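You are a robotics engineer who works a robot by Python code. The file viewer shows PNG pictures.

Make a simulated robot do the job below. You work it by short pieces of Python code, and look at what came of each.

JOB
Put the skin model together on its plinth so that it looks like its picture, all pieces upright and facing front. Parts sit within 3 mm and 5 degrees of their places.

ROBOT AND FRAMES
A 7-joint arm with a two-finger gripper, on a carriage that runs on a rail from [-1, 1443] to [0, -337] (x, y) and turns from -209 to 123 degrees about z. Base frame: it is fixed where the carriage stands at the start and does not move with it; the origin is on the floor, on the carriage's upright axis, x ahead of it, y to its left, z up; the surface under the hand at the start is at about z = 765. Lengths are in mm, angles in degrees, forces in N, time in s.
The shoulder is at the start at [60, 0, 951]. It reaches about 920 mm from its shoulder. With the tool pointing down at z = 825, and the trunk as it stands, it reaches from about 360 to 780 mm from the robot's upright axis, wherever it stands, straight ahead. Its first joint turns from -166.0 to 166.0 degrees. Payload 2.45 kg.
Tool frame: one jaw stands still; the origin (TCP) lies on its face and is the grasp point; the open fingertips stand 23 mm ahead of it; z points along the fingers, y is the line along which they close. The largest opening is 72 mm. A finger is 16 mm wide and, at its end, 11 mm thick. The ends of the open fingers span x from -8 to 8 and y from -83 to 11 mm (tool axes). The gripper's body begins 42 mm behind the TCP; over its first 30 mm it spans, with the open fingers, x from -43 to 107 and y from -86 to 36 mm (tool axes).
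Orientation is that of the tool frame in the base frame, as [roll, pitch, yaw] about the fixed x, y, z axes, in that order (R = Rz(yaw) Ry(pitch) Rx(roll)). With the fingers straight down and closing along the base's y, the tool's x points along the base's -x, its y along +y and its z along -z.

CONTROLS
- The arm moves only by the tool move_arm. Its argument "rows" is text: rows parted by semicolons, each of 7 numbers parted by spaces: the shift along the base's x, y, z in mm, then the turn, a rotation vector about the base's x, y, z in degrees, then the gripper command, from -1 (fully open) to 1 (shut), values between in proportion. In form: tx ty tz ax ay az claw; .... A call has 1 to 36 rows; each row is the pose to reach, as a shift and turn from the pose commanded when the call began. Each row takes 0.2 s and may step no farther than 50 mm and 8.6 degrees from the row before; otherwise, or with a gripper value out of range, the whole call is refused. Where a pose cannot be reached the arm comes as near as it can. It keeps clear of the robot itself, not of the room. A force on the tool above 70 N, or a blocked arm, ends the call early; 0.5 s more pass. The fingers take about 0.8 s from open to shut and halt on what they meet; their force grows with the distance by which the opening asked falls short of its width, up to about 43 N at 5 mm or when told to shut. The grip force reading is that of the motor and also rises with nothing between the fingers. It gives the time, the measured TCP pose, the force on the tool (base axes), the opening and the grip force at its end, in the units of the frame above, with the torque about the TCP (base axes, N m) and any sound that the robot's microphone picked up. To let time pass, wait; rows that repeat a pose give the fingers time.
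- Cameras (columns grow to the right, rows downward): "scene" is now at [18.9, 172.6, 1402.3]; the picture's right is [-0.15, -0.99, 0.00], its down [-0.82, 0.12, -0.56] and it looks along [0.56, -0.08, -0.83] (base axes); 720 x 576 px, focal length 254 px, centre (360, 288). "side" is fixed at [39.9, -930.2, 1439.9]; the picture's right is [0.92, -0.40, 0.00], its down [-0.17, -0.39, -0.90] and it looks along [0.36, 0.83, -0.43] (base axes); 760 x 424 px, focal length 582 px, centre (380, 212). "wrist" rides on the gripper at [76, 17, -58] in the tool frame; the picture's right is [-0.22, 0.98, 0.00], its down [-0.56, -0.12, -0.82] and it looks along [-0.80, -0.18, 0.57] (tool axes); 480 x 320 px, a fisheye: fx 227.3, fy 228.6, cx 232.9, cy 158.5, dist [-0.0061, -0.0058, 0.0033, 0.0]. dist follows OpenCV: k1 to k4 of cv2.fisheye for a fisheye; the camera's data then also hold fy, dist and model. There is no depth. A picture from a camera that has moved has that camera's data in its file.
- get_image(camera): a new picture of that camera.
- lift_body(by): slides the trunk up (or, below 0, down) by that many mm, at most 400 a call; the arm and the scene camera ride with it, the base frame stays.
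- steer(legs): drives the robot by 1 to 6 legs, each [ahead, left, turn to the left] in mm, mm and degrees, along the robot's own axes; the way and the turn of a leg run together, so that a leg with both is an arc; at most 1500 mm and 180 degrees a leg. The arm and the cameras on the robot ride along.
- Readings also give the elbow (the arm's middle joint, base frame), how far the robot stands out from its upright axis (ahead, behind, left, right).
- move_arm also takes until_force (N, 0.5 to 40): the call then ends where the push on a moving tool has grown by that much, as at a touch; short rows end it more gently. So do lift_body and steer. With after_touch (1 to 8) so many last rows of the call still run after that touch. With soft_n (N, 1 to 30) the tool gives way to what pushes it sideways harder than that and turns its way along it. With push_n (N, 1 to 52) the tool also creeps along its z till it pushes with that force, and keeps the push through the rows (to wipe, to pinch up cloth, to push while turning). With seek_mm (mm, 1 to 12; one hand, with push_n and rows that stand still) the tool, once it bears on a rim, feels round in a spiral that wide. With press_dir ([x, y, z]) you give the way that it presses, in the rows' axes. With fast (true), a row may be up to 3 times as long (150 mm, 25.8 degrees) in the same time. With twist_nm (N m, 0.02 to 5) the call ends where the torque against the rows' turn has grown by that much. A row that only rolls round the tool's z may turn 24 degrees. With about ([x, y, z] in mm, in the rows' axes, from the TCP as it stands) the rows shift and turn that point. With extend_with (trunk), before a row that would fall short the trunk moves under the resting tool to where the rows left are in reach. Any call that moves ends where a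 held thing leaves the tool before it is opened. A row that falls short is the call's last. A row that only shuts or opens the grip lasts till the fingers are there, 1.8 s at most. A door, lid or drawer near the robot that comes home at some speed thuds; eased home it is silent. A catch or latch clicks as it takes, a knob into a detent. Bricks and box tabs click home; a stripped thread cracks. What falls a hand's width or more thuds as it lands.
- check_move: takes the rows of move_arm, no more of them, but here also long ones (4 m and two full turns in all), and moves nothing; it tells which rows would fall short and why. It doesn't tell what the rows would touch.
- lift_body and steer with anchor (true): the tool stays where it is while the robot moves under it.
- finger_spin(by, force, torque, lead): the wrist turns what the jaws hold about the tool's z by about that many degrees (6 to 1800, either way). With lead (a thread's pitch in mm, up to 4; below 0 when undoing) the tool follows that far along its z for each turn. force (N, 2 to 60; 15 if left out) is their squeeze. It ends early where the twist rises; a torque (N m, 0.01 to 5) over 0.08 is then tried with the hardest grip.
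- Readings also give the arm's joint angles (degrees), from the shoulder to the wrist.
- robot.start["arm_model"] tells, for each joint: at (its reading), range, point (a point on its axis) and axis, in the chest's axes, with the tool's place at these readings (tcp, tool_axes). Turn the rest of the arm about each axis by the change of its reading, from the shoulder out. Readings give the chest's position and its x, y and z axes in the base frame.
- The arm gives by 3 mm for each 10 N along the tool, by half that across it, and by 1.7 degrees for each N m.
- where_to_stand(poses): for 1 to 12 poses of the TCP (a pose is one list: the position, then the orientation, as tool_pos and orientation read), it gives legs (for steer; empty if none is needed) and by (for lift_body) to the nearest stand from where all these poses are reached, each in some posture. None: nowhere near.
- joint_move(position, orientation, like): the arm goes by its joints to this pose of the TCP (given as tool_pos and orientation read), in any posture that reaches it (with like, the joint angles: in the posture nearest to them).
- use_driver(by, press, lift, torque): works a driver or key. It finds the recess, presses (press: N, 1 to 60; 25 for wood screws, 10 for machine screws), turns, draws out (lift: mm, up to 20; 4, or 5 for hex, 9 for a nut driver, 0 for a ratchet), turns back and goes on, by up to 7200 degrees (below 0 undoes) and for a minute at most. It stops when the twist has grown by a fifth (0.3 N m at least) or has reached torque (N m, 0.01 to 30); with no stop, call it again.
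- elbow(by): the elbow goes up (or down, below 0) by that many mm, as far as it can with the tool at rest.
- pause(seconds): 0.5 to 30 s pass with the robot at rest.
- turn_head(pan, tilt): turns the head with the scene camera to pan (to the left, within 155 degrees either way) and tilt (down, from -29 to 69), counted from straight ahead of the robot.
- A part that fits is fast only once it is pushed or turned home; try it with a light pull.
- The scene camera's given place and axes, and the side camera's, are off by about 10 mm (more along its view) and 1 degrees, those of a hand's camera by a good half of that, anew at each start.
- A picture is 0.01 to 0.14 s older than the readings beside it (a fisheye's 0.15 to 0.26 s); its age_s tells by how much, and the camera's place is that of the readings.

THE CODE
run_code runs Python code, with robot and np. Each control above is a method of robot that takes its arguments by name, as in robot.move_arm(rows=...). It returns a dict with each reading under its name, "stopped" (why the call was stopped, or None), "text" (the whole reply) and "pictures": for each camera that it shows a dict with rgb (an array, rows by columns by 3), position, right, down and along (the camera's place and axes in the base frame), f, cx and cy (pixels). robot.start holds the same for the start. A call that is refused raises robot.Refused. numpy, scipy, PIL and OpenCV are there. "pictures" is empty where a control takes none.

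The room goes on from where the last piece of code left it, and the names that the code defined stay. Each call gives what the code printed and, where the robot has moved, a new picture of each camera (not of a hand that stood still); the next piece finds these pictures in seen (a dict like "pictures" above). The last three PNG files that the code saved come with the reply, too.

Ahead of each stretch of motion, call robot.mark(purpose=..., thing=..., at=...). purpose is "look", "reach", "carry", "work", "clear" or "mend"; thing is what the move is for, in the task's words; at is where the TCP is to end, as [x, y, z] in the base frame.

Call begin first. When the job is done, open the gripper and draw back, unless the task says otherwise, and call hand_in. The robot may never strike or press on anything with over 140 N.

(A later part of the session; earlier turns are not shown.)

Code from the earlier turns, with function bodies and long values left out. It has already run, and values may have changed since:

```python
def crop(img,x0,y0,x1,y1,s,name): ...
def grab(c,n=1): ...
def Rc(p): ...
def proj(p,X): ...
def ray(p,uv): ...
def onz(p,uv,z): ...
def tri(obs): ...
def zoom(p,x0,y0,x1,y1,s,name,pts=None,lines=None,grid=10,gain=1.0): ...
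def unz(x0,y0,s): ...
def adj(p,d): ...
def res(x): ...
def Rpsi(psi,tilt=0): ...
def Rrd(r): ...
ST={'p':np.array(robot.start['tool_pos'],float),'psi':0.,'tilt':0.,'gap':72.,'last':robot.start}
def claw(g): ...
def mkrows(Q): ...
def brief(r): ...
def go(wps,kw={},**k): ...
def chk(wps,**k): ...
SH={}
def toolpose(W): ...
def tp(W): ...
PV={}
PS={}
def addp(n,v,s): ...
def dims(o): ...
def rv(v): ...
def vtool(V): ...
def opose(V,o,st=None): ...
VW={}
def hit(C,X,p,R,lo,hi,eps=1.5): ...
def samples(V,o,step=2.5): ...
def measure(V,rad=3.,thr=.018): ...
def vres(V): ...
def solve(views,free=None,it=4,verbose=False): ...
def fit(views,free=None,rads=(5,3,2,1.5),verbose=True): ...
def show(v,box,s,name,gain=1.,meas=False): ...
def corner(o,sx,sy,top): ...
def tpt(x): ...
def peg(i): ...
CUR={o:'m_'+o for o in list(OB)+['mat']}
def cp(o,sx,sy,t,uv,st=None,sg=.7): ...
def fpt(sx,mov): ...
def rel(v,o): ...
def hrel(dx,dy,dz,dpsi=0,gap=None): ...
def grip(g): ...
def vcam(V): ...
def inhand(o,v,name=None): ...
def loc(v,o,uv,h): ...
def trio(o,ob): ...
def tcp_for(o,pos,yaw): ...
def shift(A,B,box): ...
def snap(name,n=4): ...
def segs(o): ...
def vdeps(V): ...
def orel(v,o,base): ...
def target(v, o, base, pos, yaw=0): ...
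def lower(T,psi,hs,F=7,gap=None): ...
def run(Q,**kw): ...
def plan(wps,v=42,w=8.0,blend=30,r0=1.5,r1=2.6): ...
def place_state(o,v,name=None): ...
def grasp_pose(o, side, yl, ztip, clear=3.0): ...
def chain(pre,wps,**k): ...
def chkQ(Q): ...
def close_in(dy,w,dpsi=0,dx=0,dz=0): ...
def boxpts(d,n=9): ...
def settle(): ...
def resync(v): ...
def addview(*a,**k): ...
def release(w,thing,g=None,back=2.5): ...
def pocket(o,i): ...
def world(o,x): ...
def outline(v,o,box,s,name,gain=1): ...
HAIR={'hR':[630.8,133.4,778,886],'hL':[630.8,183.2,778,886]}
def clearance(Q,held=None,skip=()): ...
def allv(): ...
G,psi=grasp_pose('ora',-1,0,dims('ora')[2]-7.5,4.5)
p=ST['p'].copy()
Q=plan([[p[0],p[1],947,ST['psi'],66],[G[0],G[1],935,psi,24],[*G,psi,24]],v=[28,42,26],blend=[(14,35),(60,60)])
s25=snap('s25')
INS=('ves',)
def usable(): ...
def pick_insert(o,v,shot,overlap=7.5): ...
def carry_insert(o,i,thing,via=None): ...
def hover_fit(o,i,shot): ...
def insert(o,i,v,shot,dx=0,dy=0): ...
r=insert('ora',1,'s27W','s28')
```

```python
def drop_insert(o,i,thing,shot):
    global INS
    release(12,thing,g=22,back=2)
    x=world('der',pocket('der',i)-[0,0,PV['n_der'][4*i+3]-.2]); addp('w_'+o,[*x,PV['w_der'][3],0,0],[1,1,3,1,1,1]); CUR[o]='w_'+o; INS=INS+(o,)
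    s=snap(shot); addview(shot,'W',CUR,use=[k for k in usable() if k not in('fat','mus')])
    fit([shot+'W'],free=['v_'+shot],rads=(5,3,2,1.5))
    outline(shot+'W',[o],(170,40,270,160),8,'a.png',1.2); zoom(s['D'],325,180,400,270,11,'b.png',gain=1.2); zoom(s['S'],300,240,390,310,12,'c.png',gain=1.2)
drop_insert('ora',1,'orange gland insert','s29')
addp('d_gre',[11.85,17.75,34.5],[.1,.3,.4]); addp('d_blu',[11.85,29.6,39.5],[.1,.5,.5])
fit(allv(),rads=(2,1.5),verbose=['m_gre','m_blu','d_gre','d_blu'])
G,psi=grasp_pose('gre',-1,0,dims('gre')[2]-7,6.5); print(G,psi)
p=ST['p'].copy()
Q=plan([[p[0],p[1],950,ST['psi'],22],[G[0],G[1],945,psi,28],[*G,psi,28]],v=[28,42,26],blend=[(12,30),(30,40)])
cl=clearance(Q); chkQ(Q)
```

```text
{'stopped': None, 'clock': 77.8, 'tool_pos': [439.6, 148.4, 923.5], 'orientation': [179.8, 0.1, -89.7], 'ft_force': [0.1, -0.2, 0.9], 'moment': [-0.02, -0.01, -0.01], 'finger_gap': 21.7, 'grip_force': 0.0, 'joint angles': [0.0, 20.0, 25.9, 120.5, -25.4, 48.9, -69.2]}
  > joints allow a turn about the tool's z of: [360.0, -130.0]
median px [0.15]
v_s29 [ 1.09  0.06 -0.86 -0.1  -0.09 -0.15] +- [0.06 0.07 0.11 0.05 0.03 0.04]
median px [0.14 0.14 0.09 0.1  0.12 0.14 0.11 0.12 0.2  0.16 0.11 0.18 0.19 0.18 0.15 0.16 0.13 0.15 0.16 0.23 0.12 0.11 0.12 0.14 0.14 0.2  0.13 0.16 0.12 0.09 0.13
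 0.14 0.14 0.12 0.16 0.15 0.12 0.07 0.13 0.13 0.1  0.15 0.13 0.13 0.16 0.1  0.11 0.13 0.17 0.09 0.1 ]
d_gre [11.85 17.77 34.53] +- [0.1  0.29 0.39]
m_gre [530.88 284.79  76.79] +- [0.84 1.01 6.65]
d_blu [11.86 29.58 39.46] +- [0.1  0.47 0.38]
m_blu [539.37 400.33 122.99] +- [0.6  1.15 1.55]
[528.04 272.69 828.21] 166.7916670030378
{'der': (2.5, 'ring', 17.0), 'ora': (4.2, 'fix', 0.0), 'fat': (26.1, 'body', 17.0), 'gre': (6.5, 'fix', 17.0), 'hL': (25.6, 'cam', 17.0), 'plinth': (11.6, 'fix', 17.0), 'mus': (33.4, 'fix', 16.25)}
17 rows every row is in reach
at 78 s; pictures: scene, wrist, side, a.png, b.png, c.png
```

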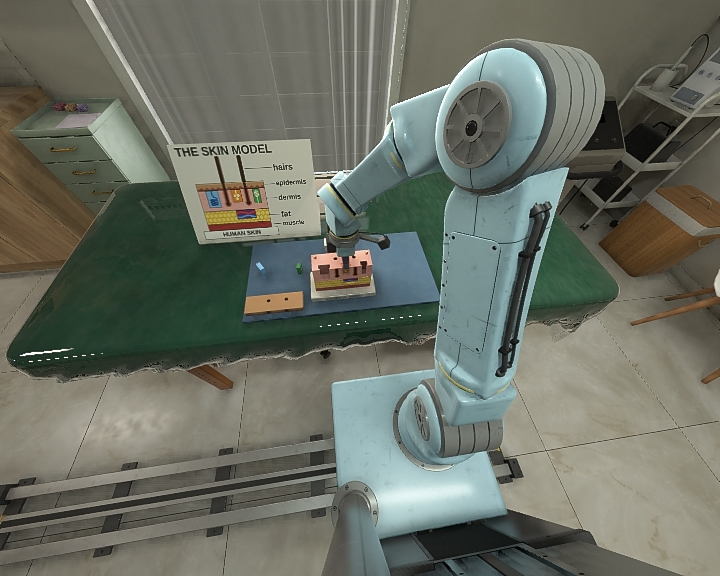

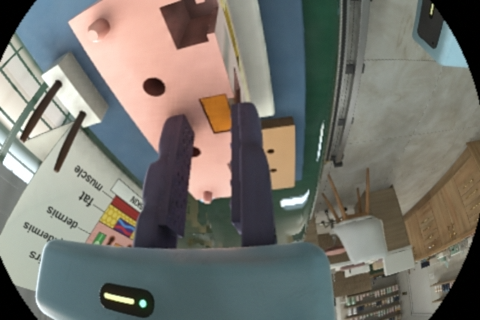

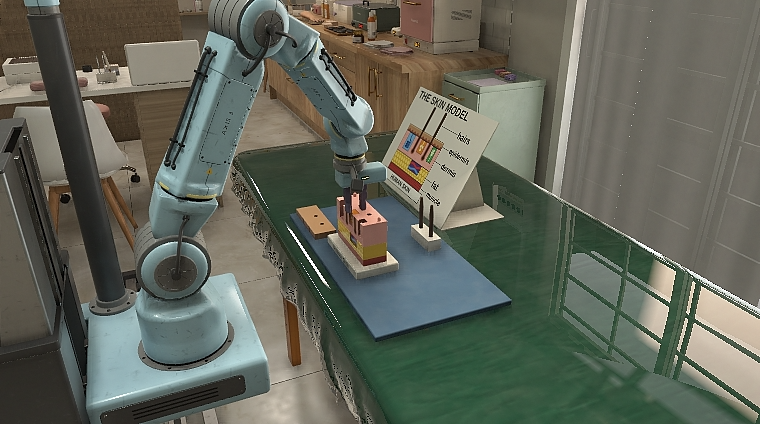

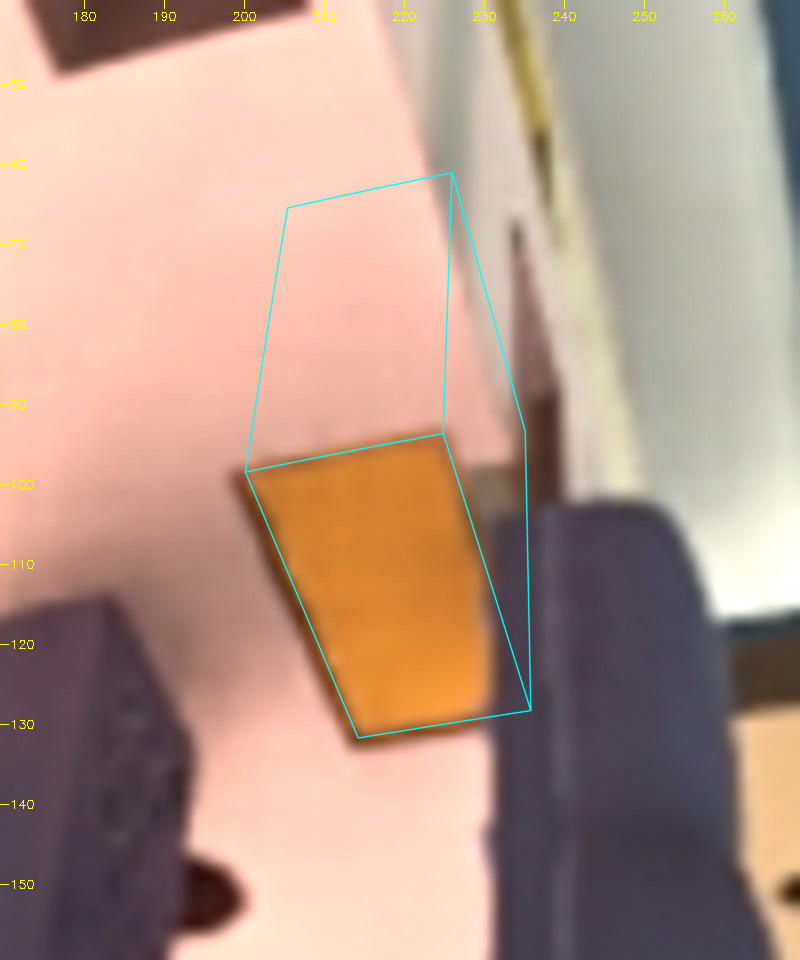

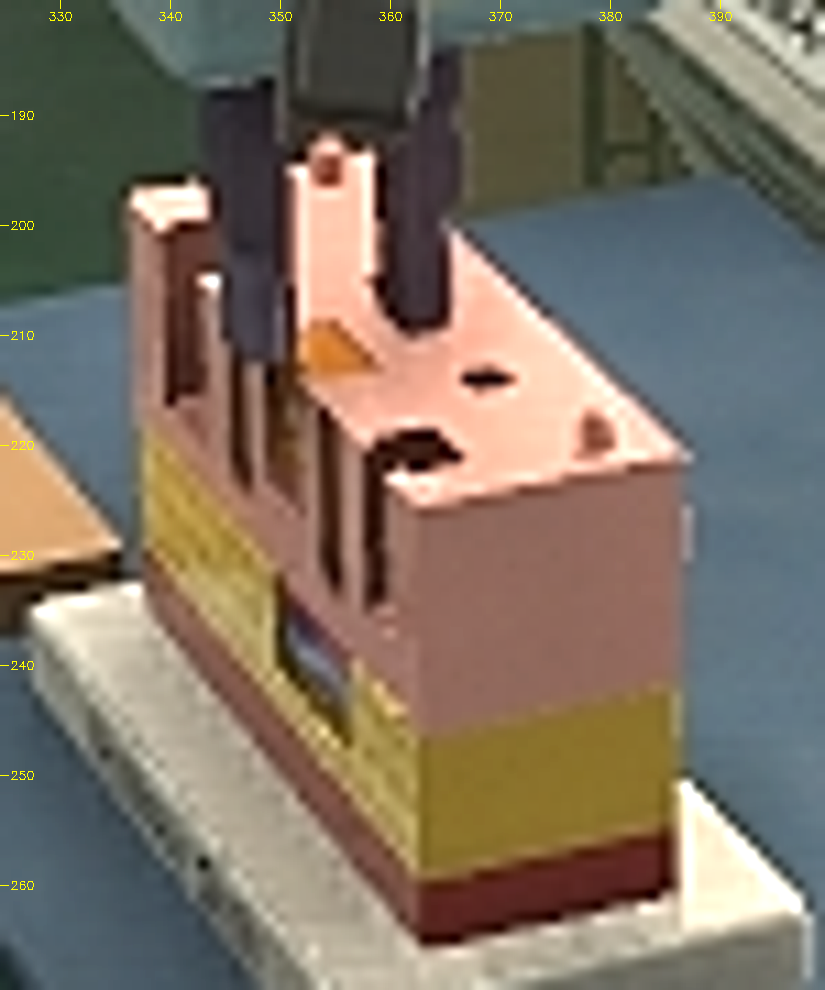

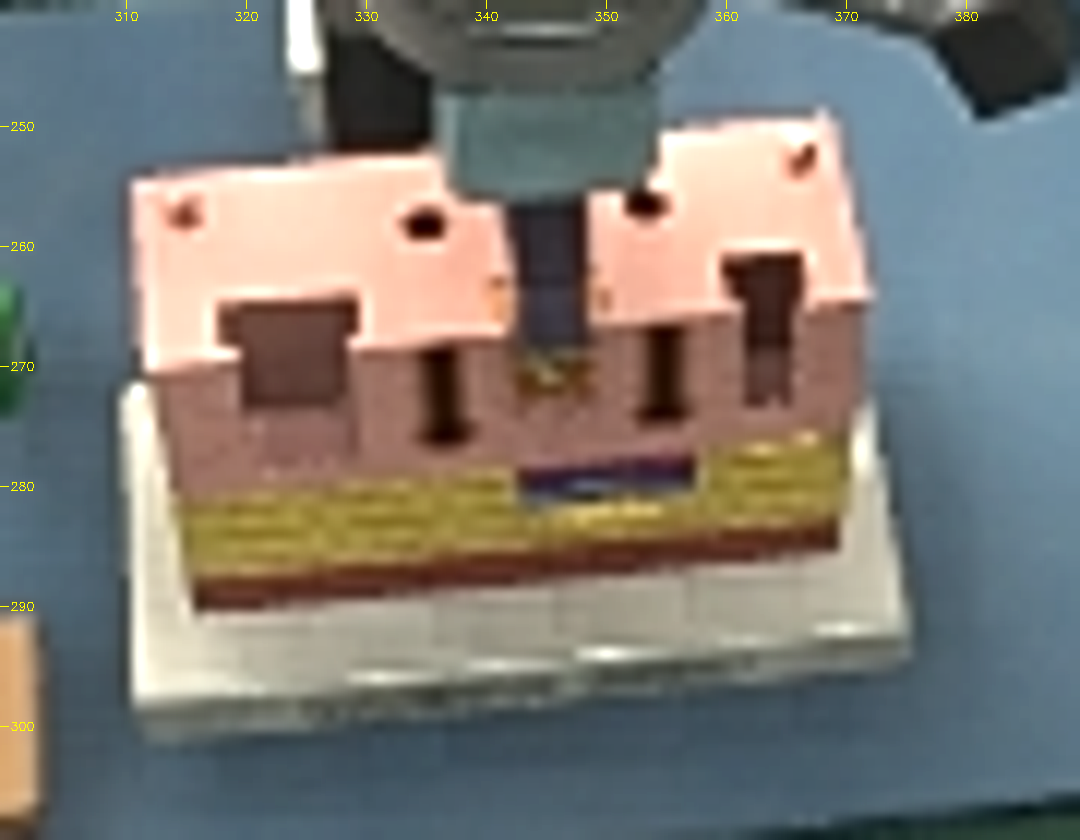

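```python
def clearance(Q,held=None,skip=(),first=0):
    out={}; Q=np.array(Q); Q=np.vstack([np.r_[ST['p'],ST['psi'],ST['gap'],0],Q]); Q=np.array([np.interp(np.arange(0,len(Q)-.99,.25),np.arange(len(Q)),Q[:,k]) for k in range(6)]).T
    for i,q in enumerate(Q):
        if i/4<first: continue
        g=max(q[4],dims(held)[0]) if held else q[4]
        Ps={'fix':boxpts([16,14,65],4)+[0,7,-23],'mov':boxpts([16,14,65],4)+[0,-g-8,-23],'body':boxpts([64,116,60])+[12,-28,42],'ring':boxpts([70,70,60],5)+[0,0,70],'cam':boxpts([48,36,40],5)+[-83,18,42]}
        if held: h=PV[CUR[held]]; Ps['held']=boxpts(dims(held))@rv([0,0,h[3]]).T+h[:3]
        for k,Pt in Ps.items():
            X=Pt@rv([0,0,q[3]]).T+q[:3]
            for o in list(CUR)+list(HAIR):
                if o==held or o in skip or o=='mat': continue
                if o in HAIR: hh=HAIR[o]; p=np.array(hh[:3]); R=np.eye(3); d=np.array([9,9,hh[3]-hh[2]])
                else: p,R=opose(None,o,CUR[o]); d=dims(o)
                L=(X-p)@R-[0,0,d[2]/2]; ds=np.linalg.norm(np.maximum(abs(L)-d/2,0),axis=1).min()
                if ds<out.get(o,(40,))[0]: out[o]=(round(float(ds),1),k,i/4)
    print(out); return out
G,psi=grasp_pose('gre',-1,0,dims('gre')[2]-7,5.5); print(G,psi)
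p=ST['p'].copy()
Q=plan([[p[0],p[1],950,ST['psi'],22],[G[0],G[1],945,psi,26],[*G,psi,26]],v=[28,42,26],blend=[(12,30),(30,40)])
cl=clearance(Q,first=2); assert cl['der'][0]>7
robot.mark(purpose='reach',thing='green nerve insert',at=[float(v) for v in G])
r=run(Q); assert not r['stopped']; settle()
s30=snap('s30'); addview('s30','W',CUR,use=usable())
fit(['s30W'],free=['v_s30','m_gre'],rads=(6,4,3,2,1.5),verbose=False)
fit(allv(),rads=(2,1.5),verbose=['cW','zm','w_mus','w_fat','w_der','v_s30','d_gre','m_gre','m_blu','m_epi'])
print(rel('s30W','gre'))
show('s30W',(0,0,480,250),3,'a.png'); show('s30W',(160,40,260,160),8,'b.png',gain=1.3)
```

```text
[528.27 273.66 828.21] 166.7916670030378
{'der': (10.8, 'ring', 17.0), 'ora': (27.5, 'fix', 2.0), 'fat': (26.5, 'body', 17.0), 'gre': (5.5, 'fix', 17.0), 'hL': (26.5, 'cam', 15.0), 'plinth': (12.4, 'fix', 17.0), 'mus': (34.2, 'fix', 15.25)}
{'stopped': None, 'clock': 81.6, 'tool_pos': [528.3, 273.5, 826.7], 'orientation': [179.8, 0.3, -13.0], 'ft_force': [-0.5, -0.5, 0.1], 'moment': [0.02, 0.01, 0.0], 'finger_gap': 24.5, 'grip_force': 0.1, 'joint angles': [-7.8, 47.1, 34.9, 96.6, -49.1, 55.8, -123.8]}
  > joints allow a turn about the tool's z of: [360.0, -60.0]
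median px [0.14 0.13 0.09 0.1  0.12 0.14 0.11 0.11 0.18 0.15 0.11 0.2  0.19 0.19 0.15 0.16 0.13 0.16 0.16 0.23 0.12 0.11 0.12 0.14 0.15 0.19 0.14 0.15 0.11 0.09 0.13
 0.14 0.14 0.12 0.16 0.15 0.12 0.07 0.13 0.13 0.09 0.16 0.13 0.13 0.14 0.1  0.12 0.13 0.15 0.09 0.11 0.13]
cW [-1.45 -0.25  2.2  -0.34  0.25  0.3 ] +- [0.23 0.15 0.34 0.06 0.06 0.08]
zm [777.66] +- [0.36]
m_epi [420.45 357.28  -0.03] +- [0.38 0.41 0.1 ]
d_gre [11.81 17.48 34.42] +- [0.09 0.21 0.25]
m_gre [530.56 285.26  77.39] +- [0.38 0.37 0.74]
m_blu [539.33 400.   122.2 ] +- [0.45 0.69 1.17]
w_mus [465.43 157.66 800.1   -0.17   0.01  -0.04] +- [0.23 0.25 0.36 0.09 0.05 0.09]
w_fat [465.05 157.86 815.63  -0.    -0.03   0.14] +- [0.23 0.24 0.36 0.08 0.04 0.08]
w_der [465.36 157.16 847.78   0.15  -0.     0.03] +- [0.24 0.25 0.38 0.09 0.06 0.07]
v_s30 [-1.12 -0.57  0.49  0.1  -0.04 -0.23] +- [0.41 0.34 0.25 0.07 0.09 0.09]
(array([ -0.72, -12.59, -50.07]), array([-89.3 ,   0.31,  -0.13]))
at 82 s; pictures: scene, wrist, side, a.png, b.png
```

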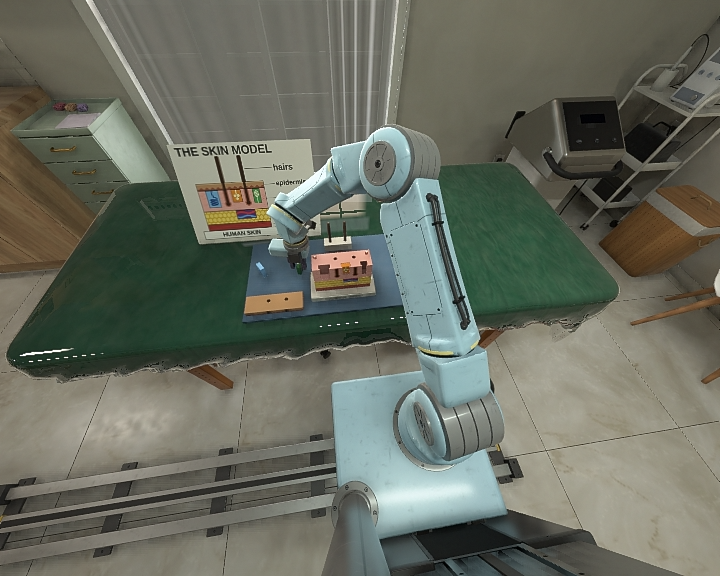

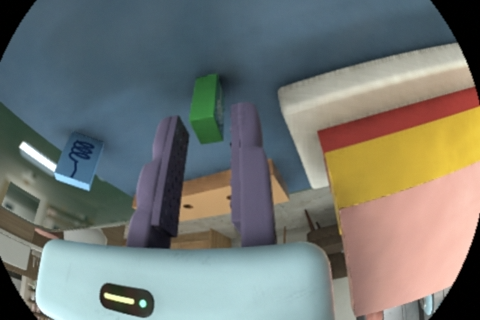

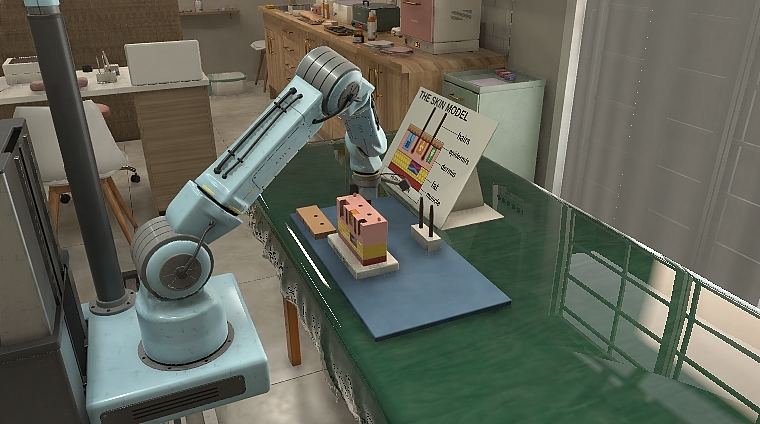

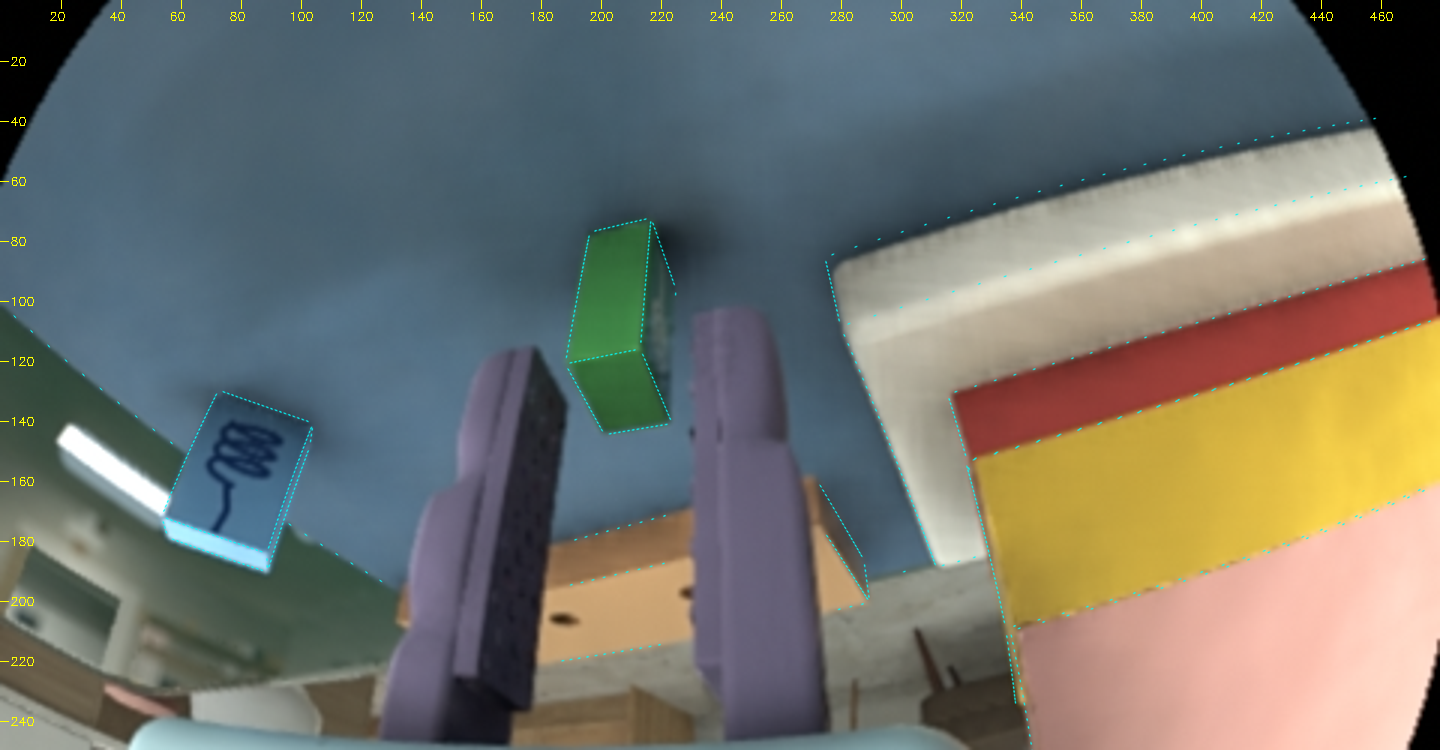

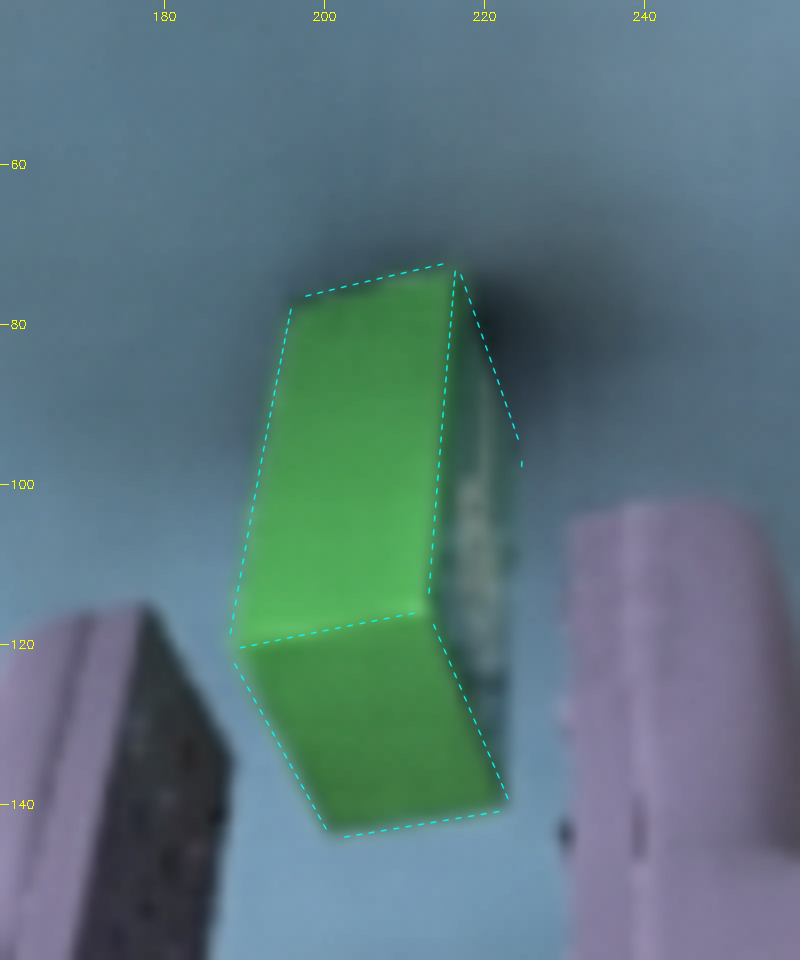

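```python
pick_insert('gre','s30W','s31')
carry_insert('gre',2,'green nerve insert',via=25)
hover_fit('gre',2,'s32')
```

```text
{'stopped': None, 'clock': 83.3, 'tool_pos': [530.3, 280.2, 827.2], 'orientation': [179.8, 0.2, -12.5], 'ft_force': [0.2, 0.5, 0.3], 'moment': [0.02, 0.0, 0.03], 'finger_gap': 10.9, 'grip_force': 42.4, 'joint angles': [-8.5, 47.7, 34.9, 95.4, -49.3, 56.6, -124.4]}
  > joints allow a turn about the tool's z of: [360.0, -50.0]
median px [0.19]
v_s31 [-0.69  0.12 -0.22 -0.12 -0.04 -0.  ] +- [0.1  0.07 0.08 0.03 0.08 0.05]
zh -49.57262024295437 expected -49.72267168298622
[441.71  99.19 946.99] 90.15449296345162
{'plinth': (17.4, 'fix', 0.0), 'mus': (39.5, 'fix', 1.0), 'fat': (29.1, 'body', 0.0), 'der': (15.9, 'ring', 0.0), 'hL': (33.4, 'cam', 1.25), 'ora': (26.4, 'held', 13.5)}
{'stopped': None, 'clock': 87.1, 'tool_pos': [440.5, 100.0, 950.4], 'orientation': [179.9, 0.1, -89.6], 'ft_force': [-0.3, 0.1, -0.4], 'moment': [0.01, 0.01, 0.02], 'finger_gap': 10.9, 'grip_force': 42.9, 'joint angles': [7.3, 15.7, 25.8, 120.7, -23.4, 53.2, -80.2]}
  > joints allow a turn about the tool's z of: [360.0, -120.0]
(array([-19.51, -56.24,  53.66]), array([ 0.21, -0.19,  0.16]))
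median px [0.14 0.14 0.09 0.1  0.13 0.15 0.11 0.11 0.19 0.16 0.1  0.2  0.18 0.19 0.15 0.16 0.13 0.16 0.16 0.23 0.12 0.11 0.13 0.14 0.15 0.18 0.14 0.16 0.12 0.09 0.13
 0.14 0.15 0.12 0.16 0.15 0.12 0.08 0.13 0.13 0.1  0.16 0.13 0.13 0.17 0.1  0.12 0.12 0.18 0.09 0.1  0.17 0.17 0.11 0.12 0.2 ]
d_gre [11.85 17.46 34.36] +- [0.08 0.19 0.22]
n_der [ 47.69  30.67  16.18  40.3   -8.98  25.2   16.21  30.2  -57.87  19.14  16.16  35.21] +- [0.21 0.39 0.1  0.39 0.09 0.08 0.04 0.19 0.09 0.09 0.04 0.25]
w_der [465.38 156.97 847.83   0.17  -0.     0.01] +- [0.22 0.23 0.35 0.08 0.06 0.07]
h_gre [  0.66  -5.26 -49.58 -90.    -0.43  -0.13] +- [0.36 0.17 0.15 0.29 0.59 0.28]
v_s32 [-0.    0.03  0.23 -0.09  0.08 -0.05] +- [0.24 0.26 0.29 0.07 0.06 0.06]
(array([-19.48, -56.17,  53.65]), array([ 0.21, -0.26,  0.18])) [-18.22 -57.87  49.65]
at 88 s; pictures: scene, wrist, side, a.png, b.png, c.png
```

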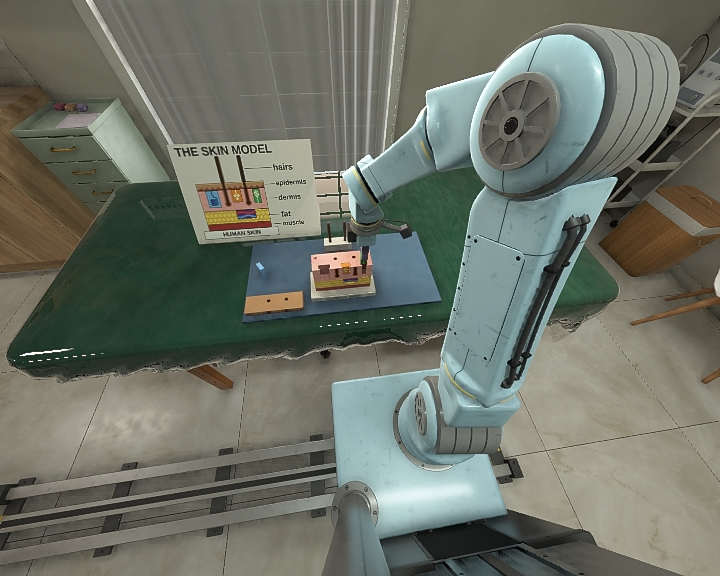

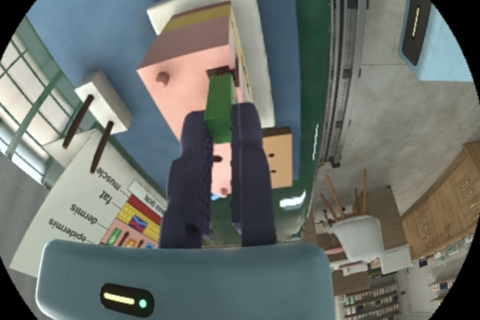

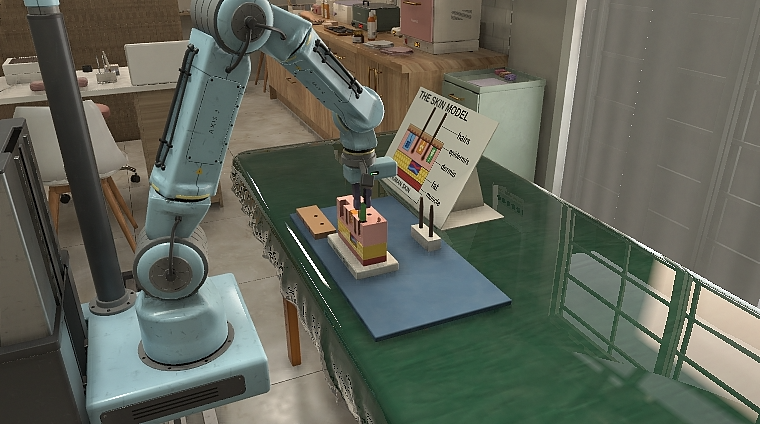

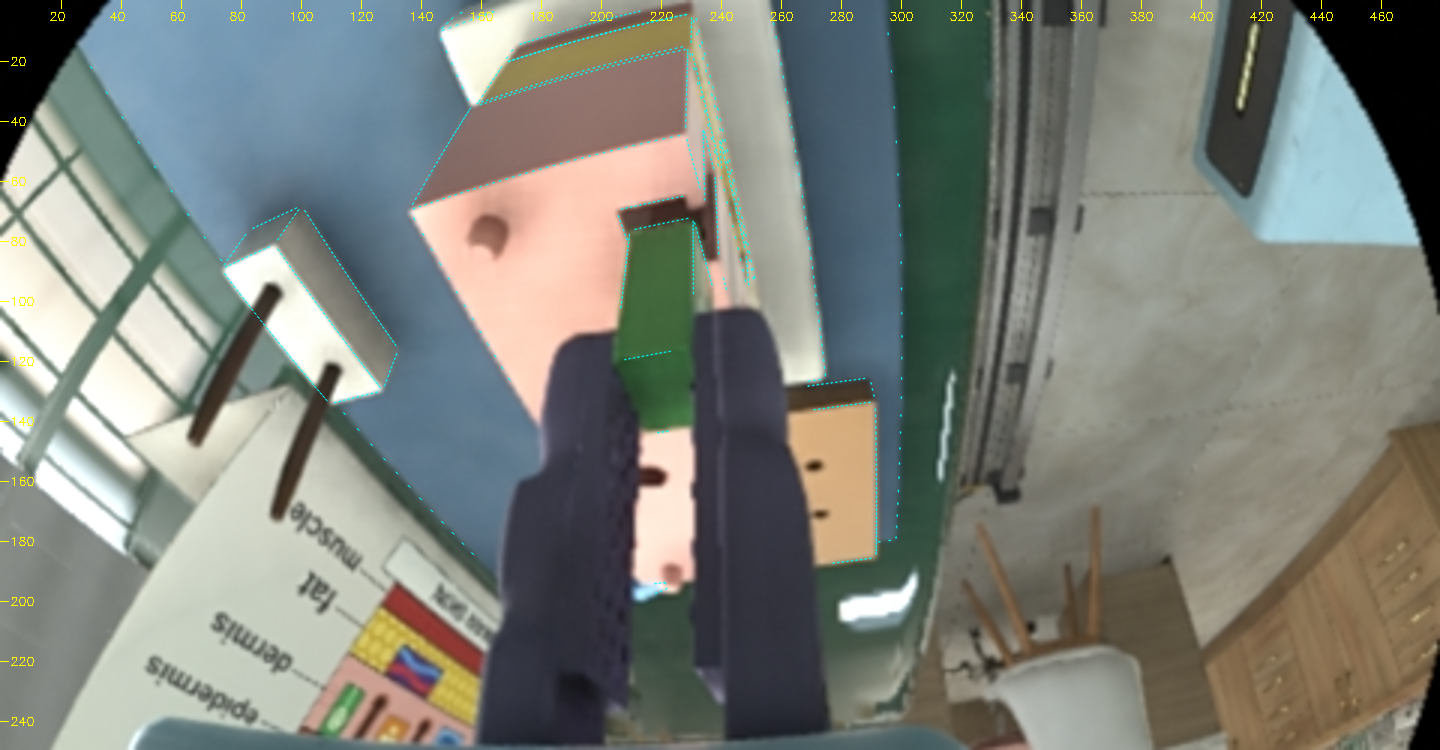

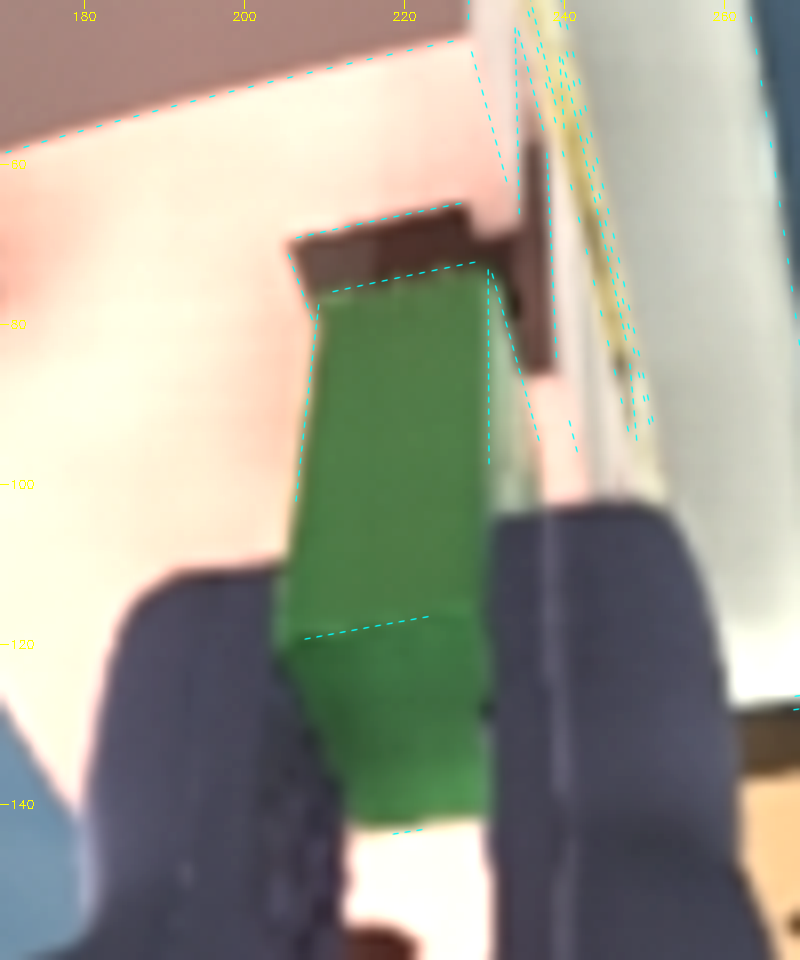

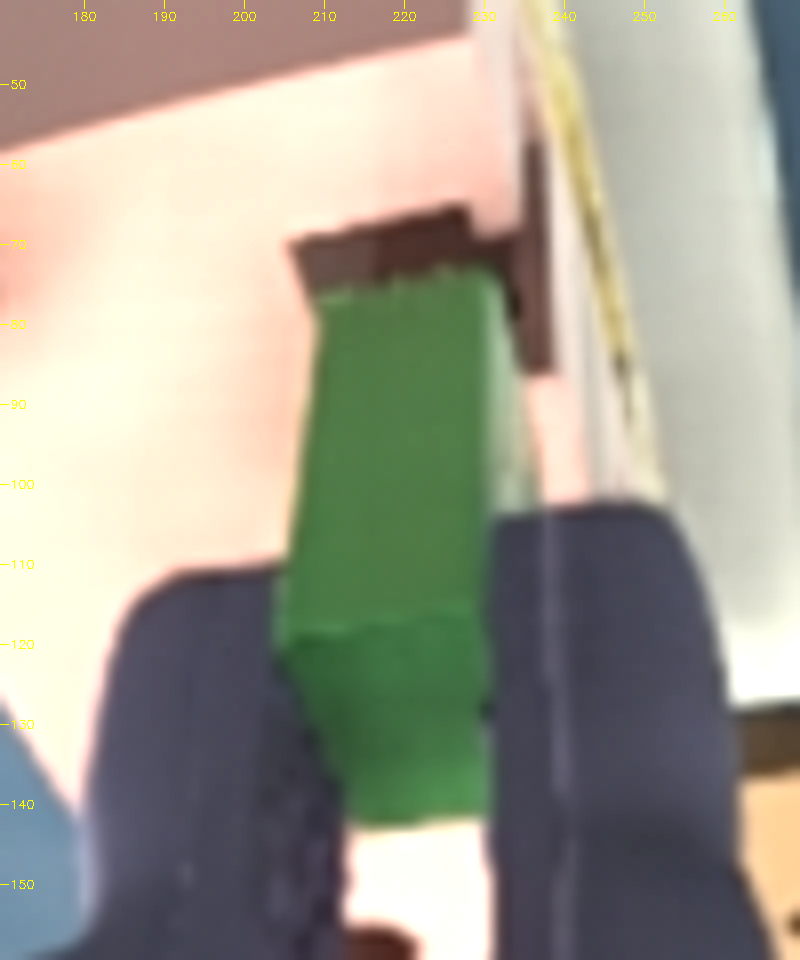

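```python
def drop_insert(o,i,thing,shot,g=19):
    global INS
    release(12,thing,g=g,back=2)
    x=world('der',pocket('der',i)-[0,0,PV['n_der'][4*i+3]-.2]); addp('w_'+o,[*x,PV['w_der'][3],0,0],[1,1,3,1,1,1]); CUR[o]='w_'+o; INS=INS+(o,)
    s=snap(shot); addview(shot,'W',CUR,use=[k for k in usable() if k not in('fat','mus')])
    fit([shot+'W'],free=['v_'+shot],rads=(5,3,2,1.5))
    outline(shot+'W',[o],(170,40,270,160),8,'a.png',1.2); zoom(s['D'],325,180,400,270,11,'b.png',gain=1.2); zoom(s['S'],300,240,390,310,12,'c.png',gain=1.2)
r=insert('gre',2,'s32W','s33',dx=.1,dy=-.15)
if not r['stopped'] and np.linalg.norm(r['ft_force'])<2.5: drop_insert('gre',2,'green nerve insert','s34')
```

```text
[443.15  97.37 947.49] 89.94077536764908 [441.71  99.19 951.49] 4.003677088356881
{'stopped': None, 'clock': 90.4, 'tool_pos': [442.6, 98.5, 921.3], 'orientation': [179.9, 0.2, -90.0], 'ft_force': [0.0, -0.5, -0.2], 'moment': [0.03, -0.03, 0.0], 'finger_gap': 10.9, 'grip_force': 42.4, 'joint angles': [6.1, 18.9, 24.6, 122.6, -24.1, 47.5, -76.1]}
  > joints allow a turn about the tool's z of: [360.0, -130.0]
median px [0.19]
v_s33 [-0.81  0.79  1.53 -0.04 -0.25 -0.16] +- [0.08 0.09 0.13 0.04 0.04 0.04]
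(array([-18.1 , -56.92,  25.56]), array([-0.39, -0.48,  0.25]))
{'stopped': None, 'clock': 91.9, 'tool_pos': [440.5, 99.7, 923.1], 'orientation': [180.0, 0.2, -90.0], 'ft_force': [-0.3, 0.1, -0.4], 'moment': [0.03, 0.01, 0.04], 'finger_gap': 18.1, 'grip_force': 0.1, 'joint angles': [6.2, 18.4, 24.8, 122.8, -23.9, 47.7, -76.3]}
  > joints allow a turn about the tool's z of: [360.0, -130.0]
median px [0.21]
v_s34 [ 0.11 -0.18 -0.53 -0.05 -0.09 -0.18] +- [0.08 0.09 0.13 0.04 0.04 0.04]
at 92 s; pictures: scene, wrist, side, a.png, b.png, c.png
```

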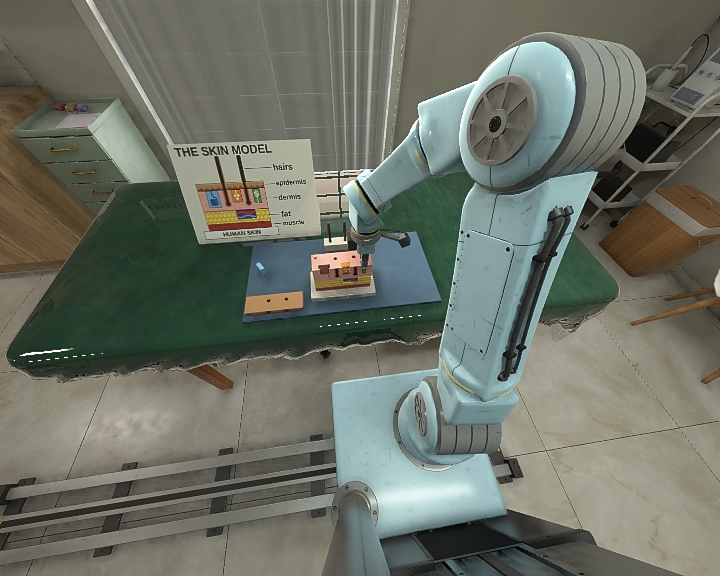

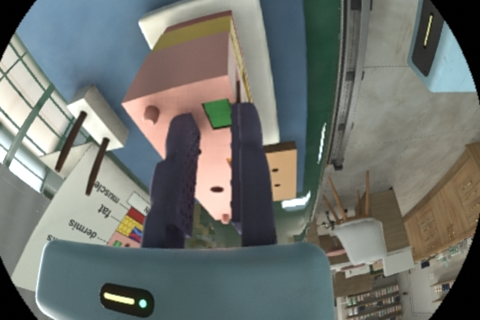

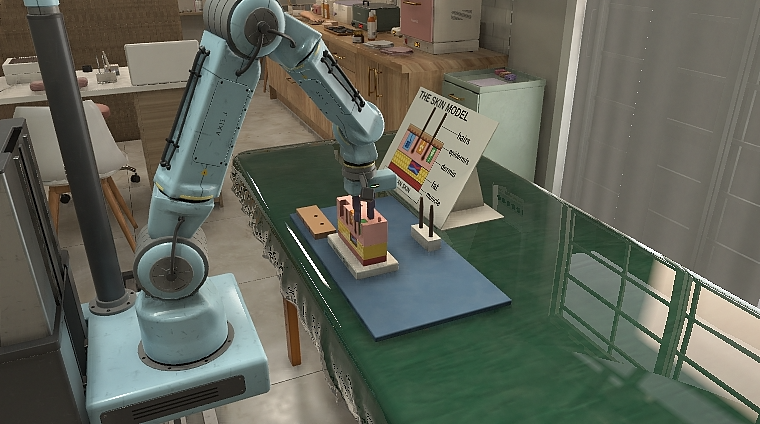

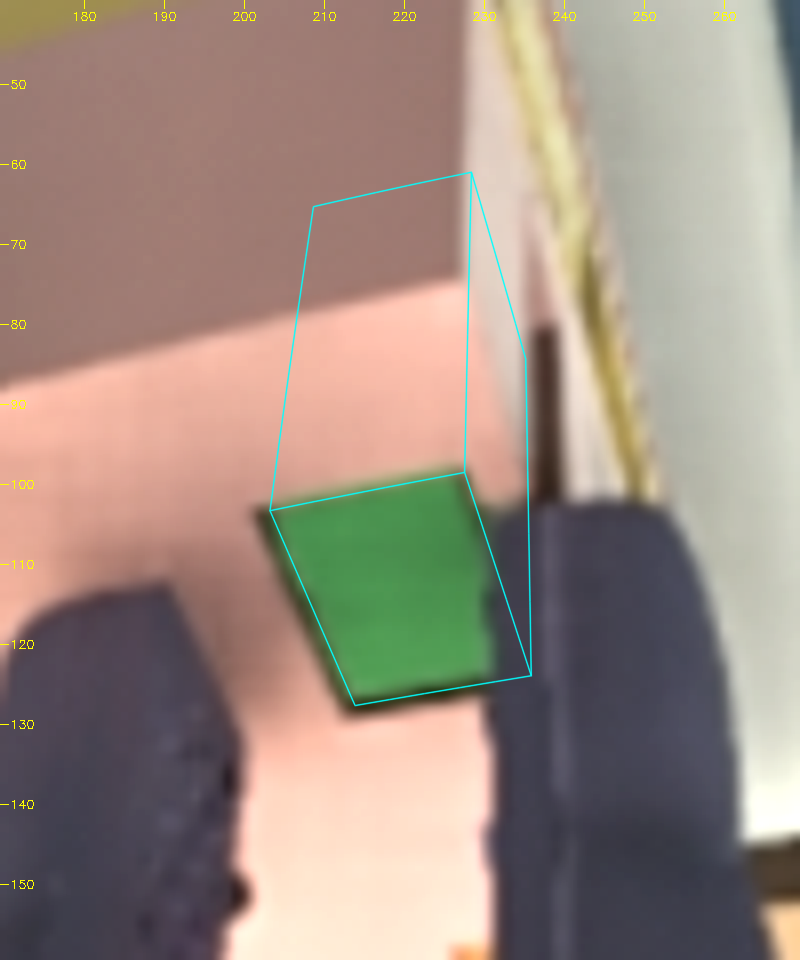

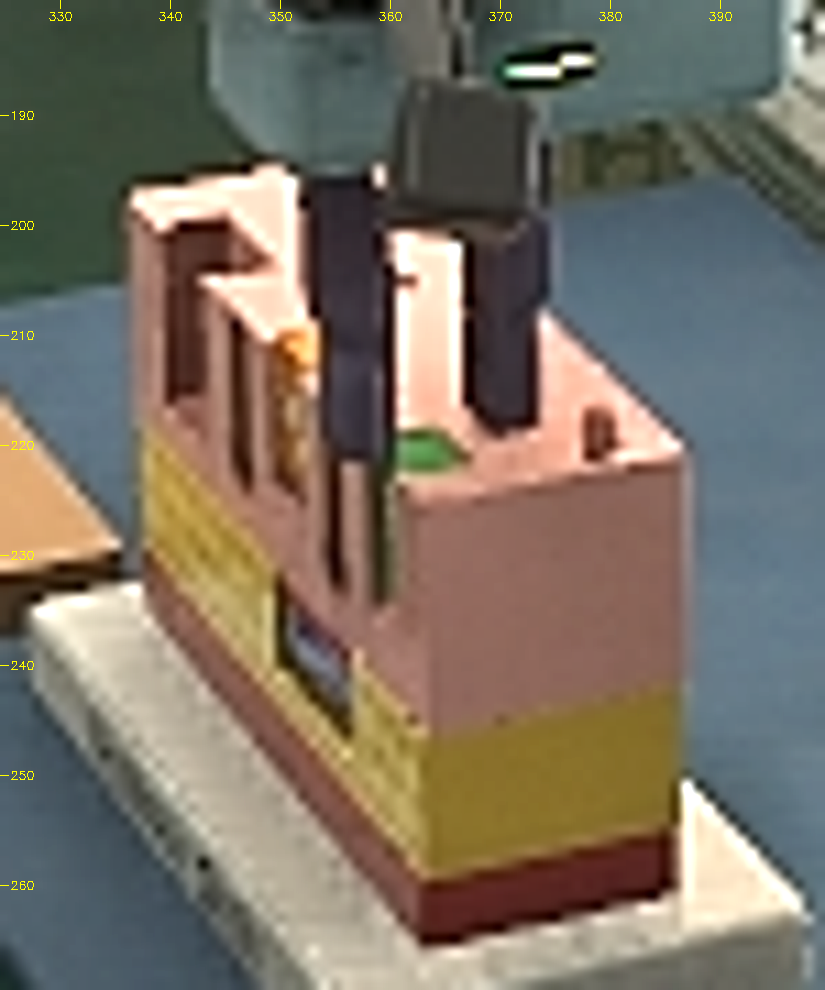

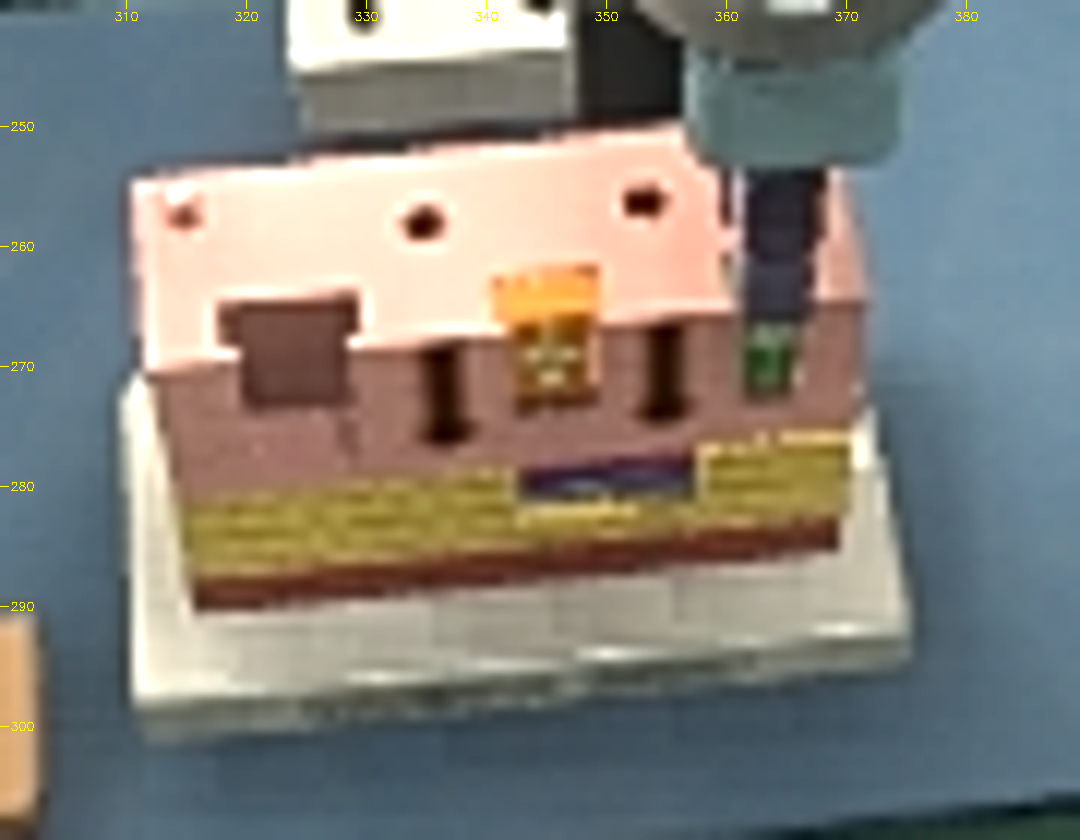

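```python
G,psi=grasp_pose('blu',1,0,dims('blu')[2]-7,4.5); print(G,psi)
p=ST['p'].copy()
Q=plan([[p[0],p[1],950,ST['psi'],19],[G[0],G[1],940,psi,25],[*G,psi,25]],v=[28,42,26],blend=[(12,30),(70,55)])
cl=clearance(Q,first=2); chkQ(Q); assert cl['der'][0]>15
robot.mark(purpose='reach',thing='blue sweat gland insert',at=[float(v) for v in G])
r=run(Q); assert not r['stopped']; settle()
s35=snap('s35'); addview('s35','W',CUR,use=usable()); addview('s35','D',CUR,use=['mus','fat','der']); addview('s35','S',CUR,use=['der'])
fit(['s35W'],free=['v_s35'],rads=(6,4,3,2,1.5),verbose=False)
fit(allv(),rads=(2,1.5),verbose=['zm','w_der','v_s35','d_blu','m_blu'])
print(rel('s35W','blu'))
show('s35W',(0,0,480,250),3,'a.png'); show('s35W',(160,40,260,160),8,'b.png',gain=1.3)
```

```text
[533.9  409.09 833.44] 32.204749690033566
{'der': (24.9, 'fix', 5.5), 'ora': (28.0, 'fix', 3.25), 'gre': (28.9, 'fix', 2.0), 'blu': (4.5, 'fix', 15.0)}
15 rows every row is in reach
{'stopped': None, 'clock': 95.2, 'tool_pos': [532.4, 407.5, 833.9], 'orientation': [179.7, 0.1, -147.6], 'ft_force': [0.9, -0.7, 0.9], 'moment': [0.02, 0.0, 0.0], 'finger_gap': 24.1, 'grip_force': 0.0, 'joint angles': [-34.8, 51.8, 11.1, 74.8, -27.6, 63.6, -1.9]}
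  > joints allow a turn about the tool's z of: [270.0, -190.0]
median px [0.14 0.14 0.1  0.1  0.13 0.15 0.11 0.11 0.18 0.16 0.1  0.16 0.18 0.18 0.16 0.16 0.14 0.16 0.16 0.23 0.12 0.12 0.13 0.14 0.14 0.18 0.13 0.16 0.12 0.09 0.12
 0.14 0.14 0.12 0.16 0.15 0.12 0.08 0.12 0.13 0.1  0.15 0.13 0.15 0.18 0.11 0.13 0.17 0.18 0.09 0.1  0.18 0.18 0.1  0.13 0.19 0.14 0.15 0.13 0.16 0.39]
zm [777.66] +- [0.33]
d_blu [11.81 29.6  39.88] +- [0.08 0.23 0.16]
m_blu [539.3  399.98 122.78] +- [0.38 0.47 0.41]
w_der [465.45 156.96 847.81   0.32   0.02  -0.01] +- [0.21 0.22 0.34 0.07 0.05 0.06]
v_s35 [ 0.7   0.3  -0.16  0.06 -0.04  0.27] +- [0.5  0.48 0.41 0.12 0.16 0.13]
(array([ -0.04, -10.17, -56.39]), array([90.14,  0.19, -0.39]))
at 96 s; pictures: scene, wrist, side, a.png, b.png
```

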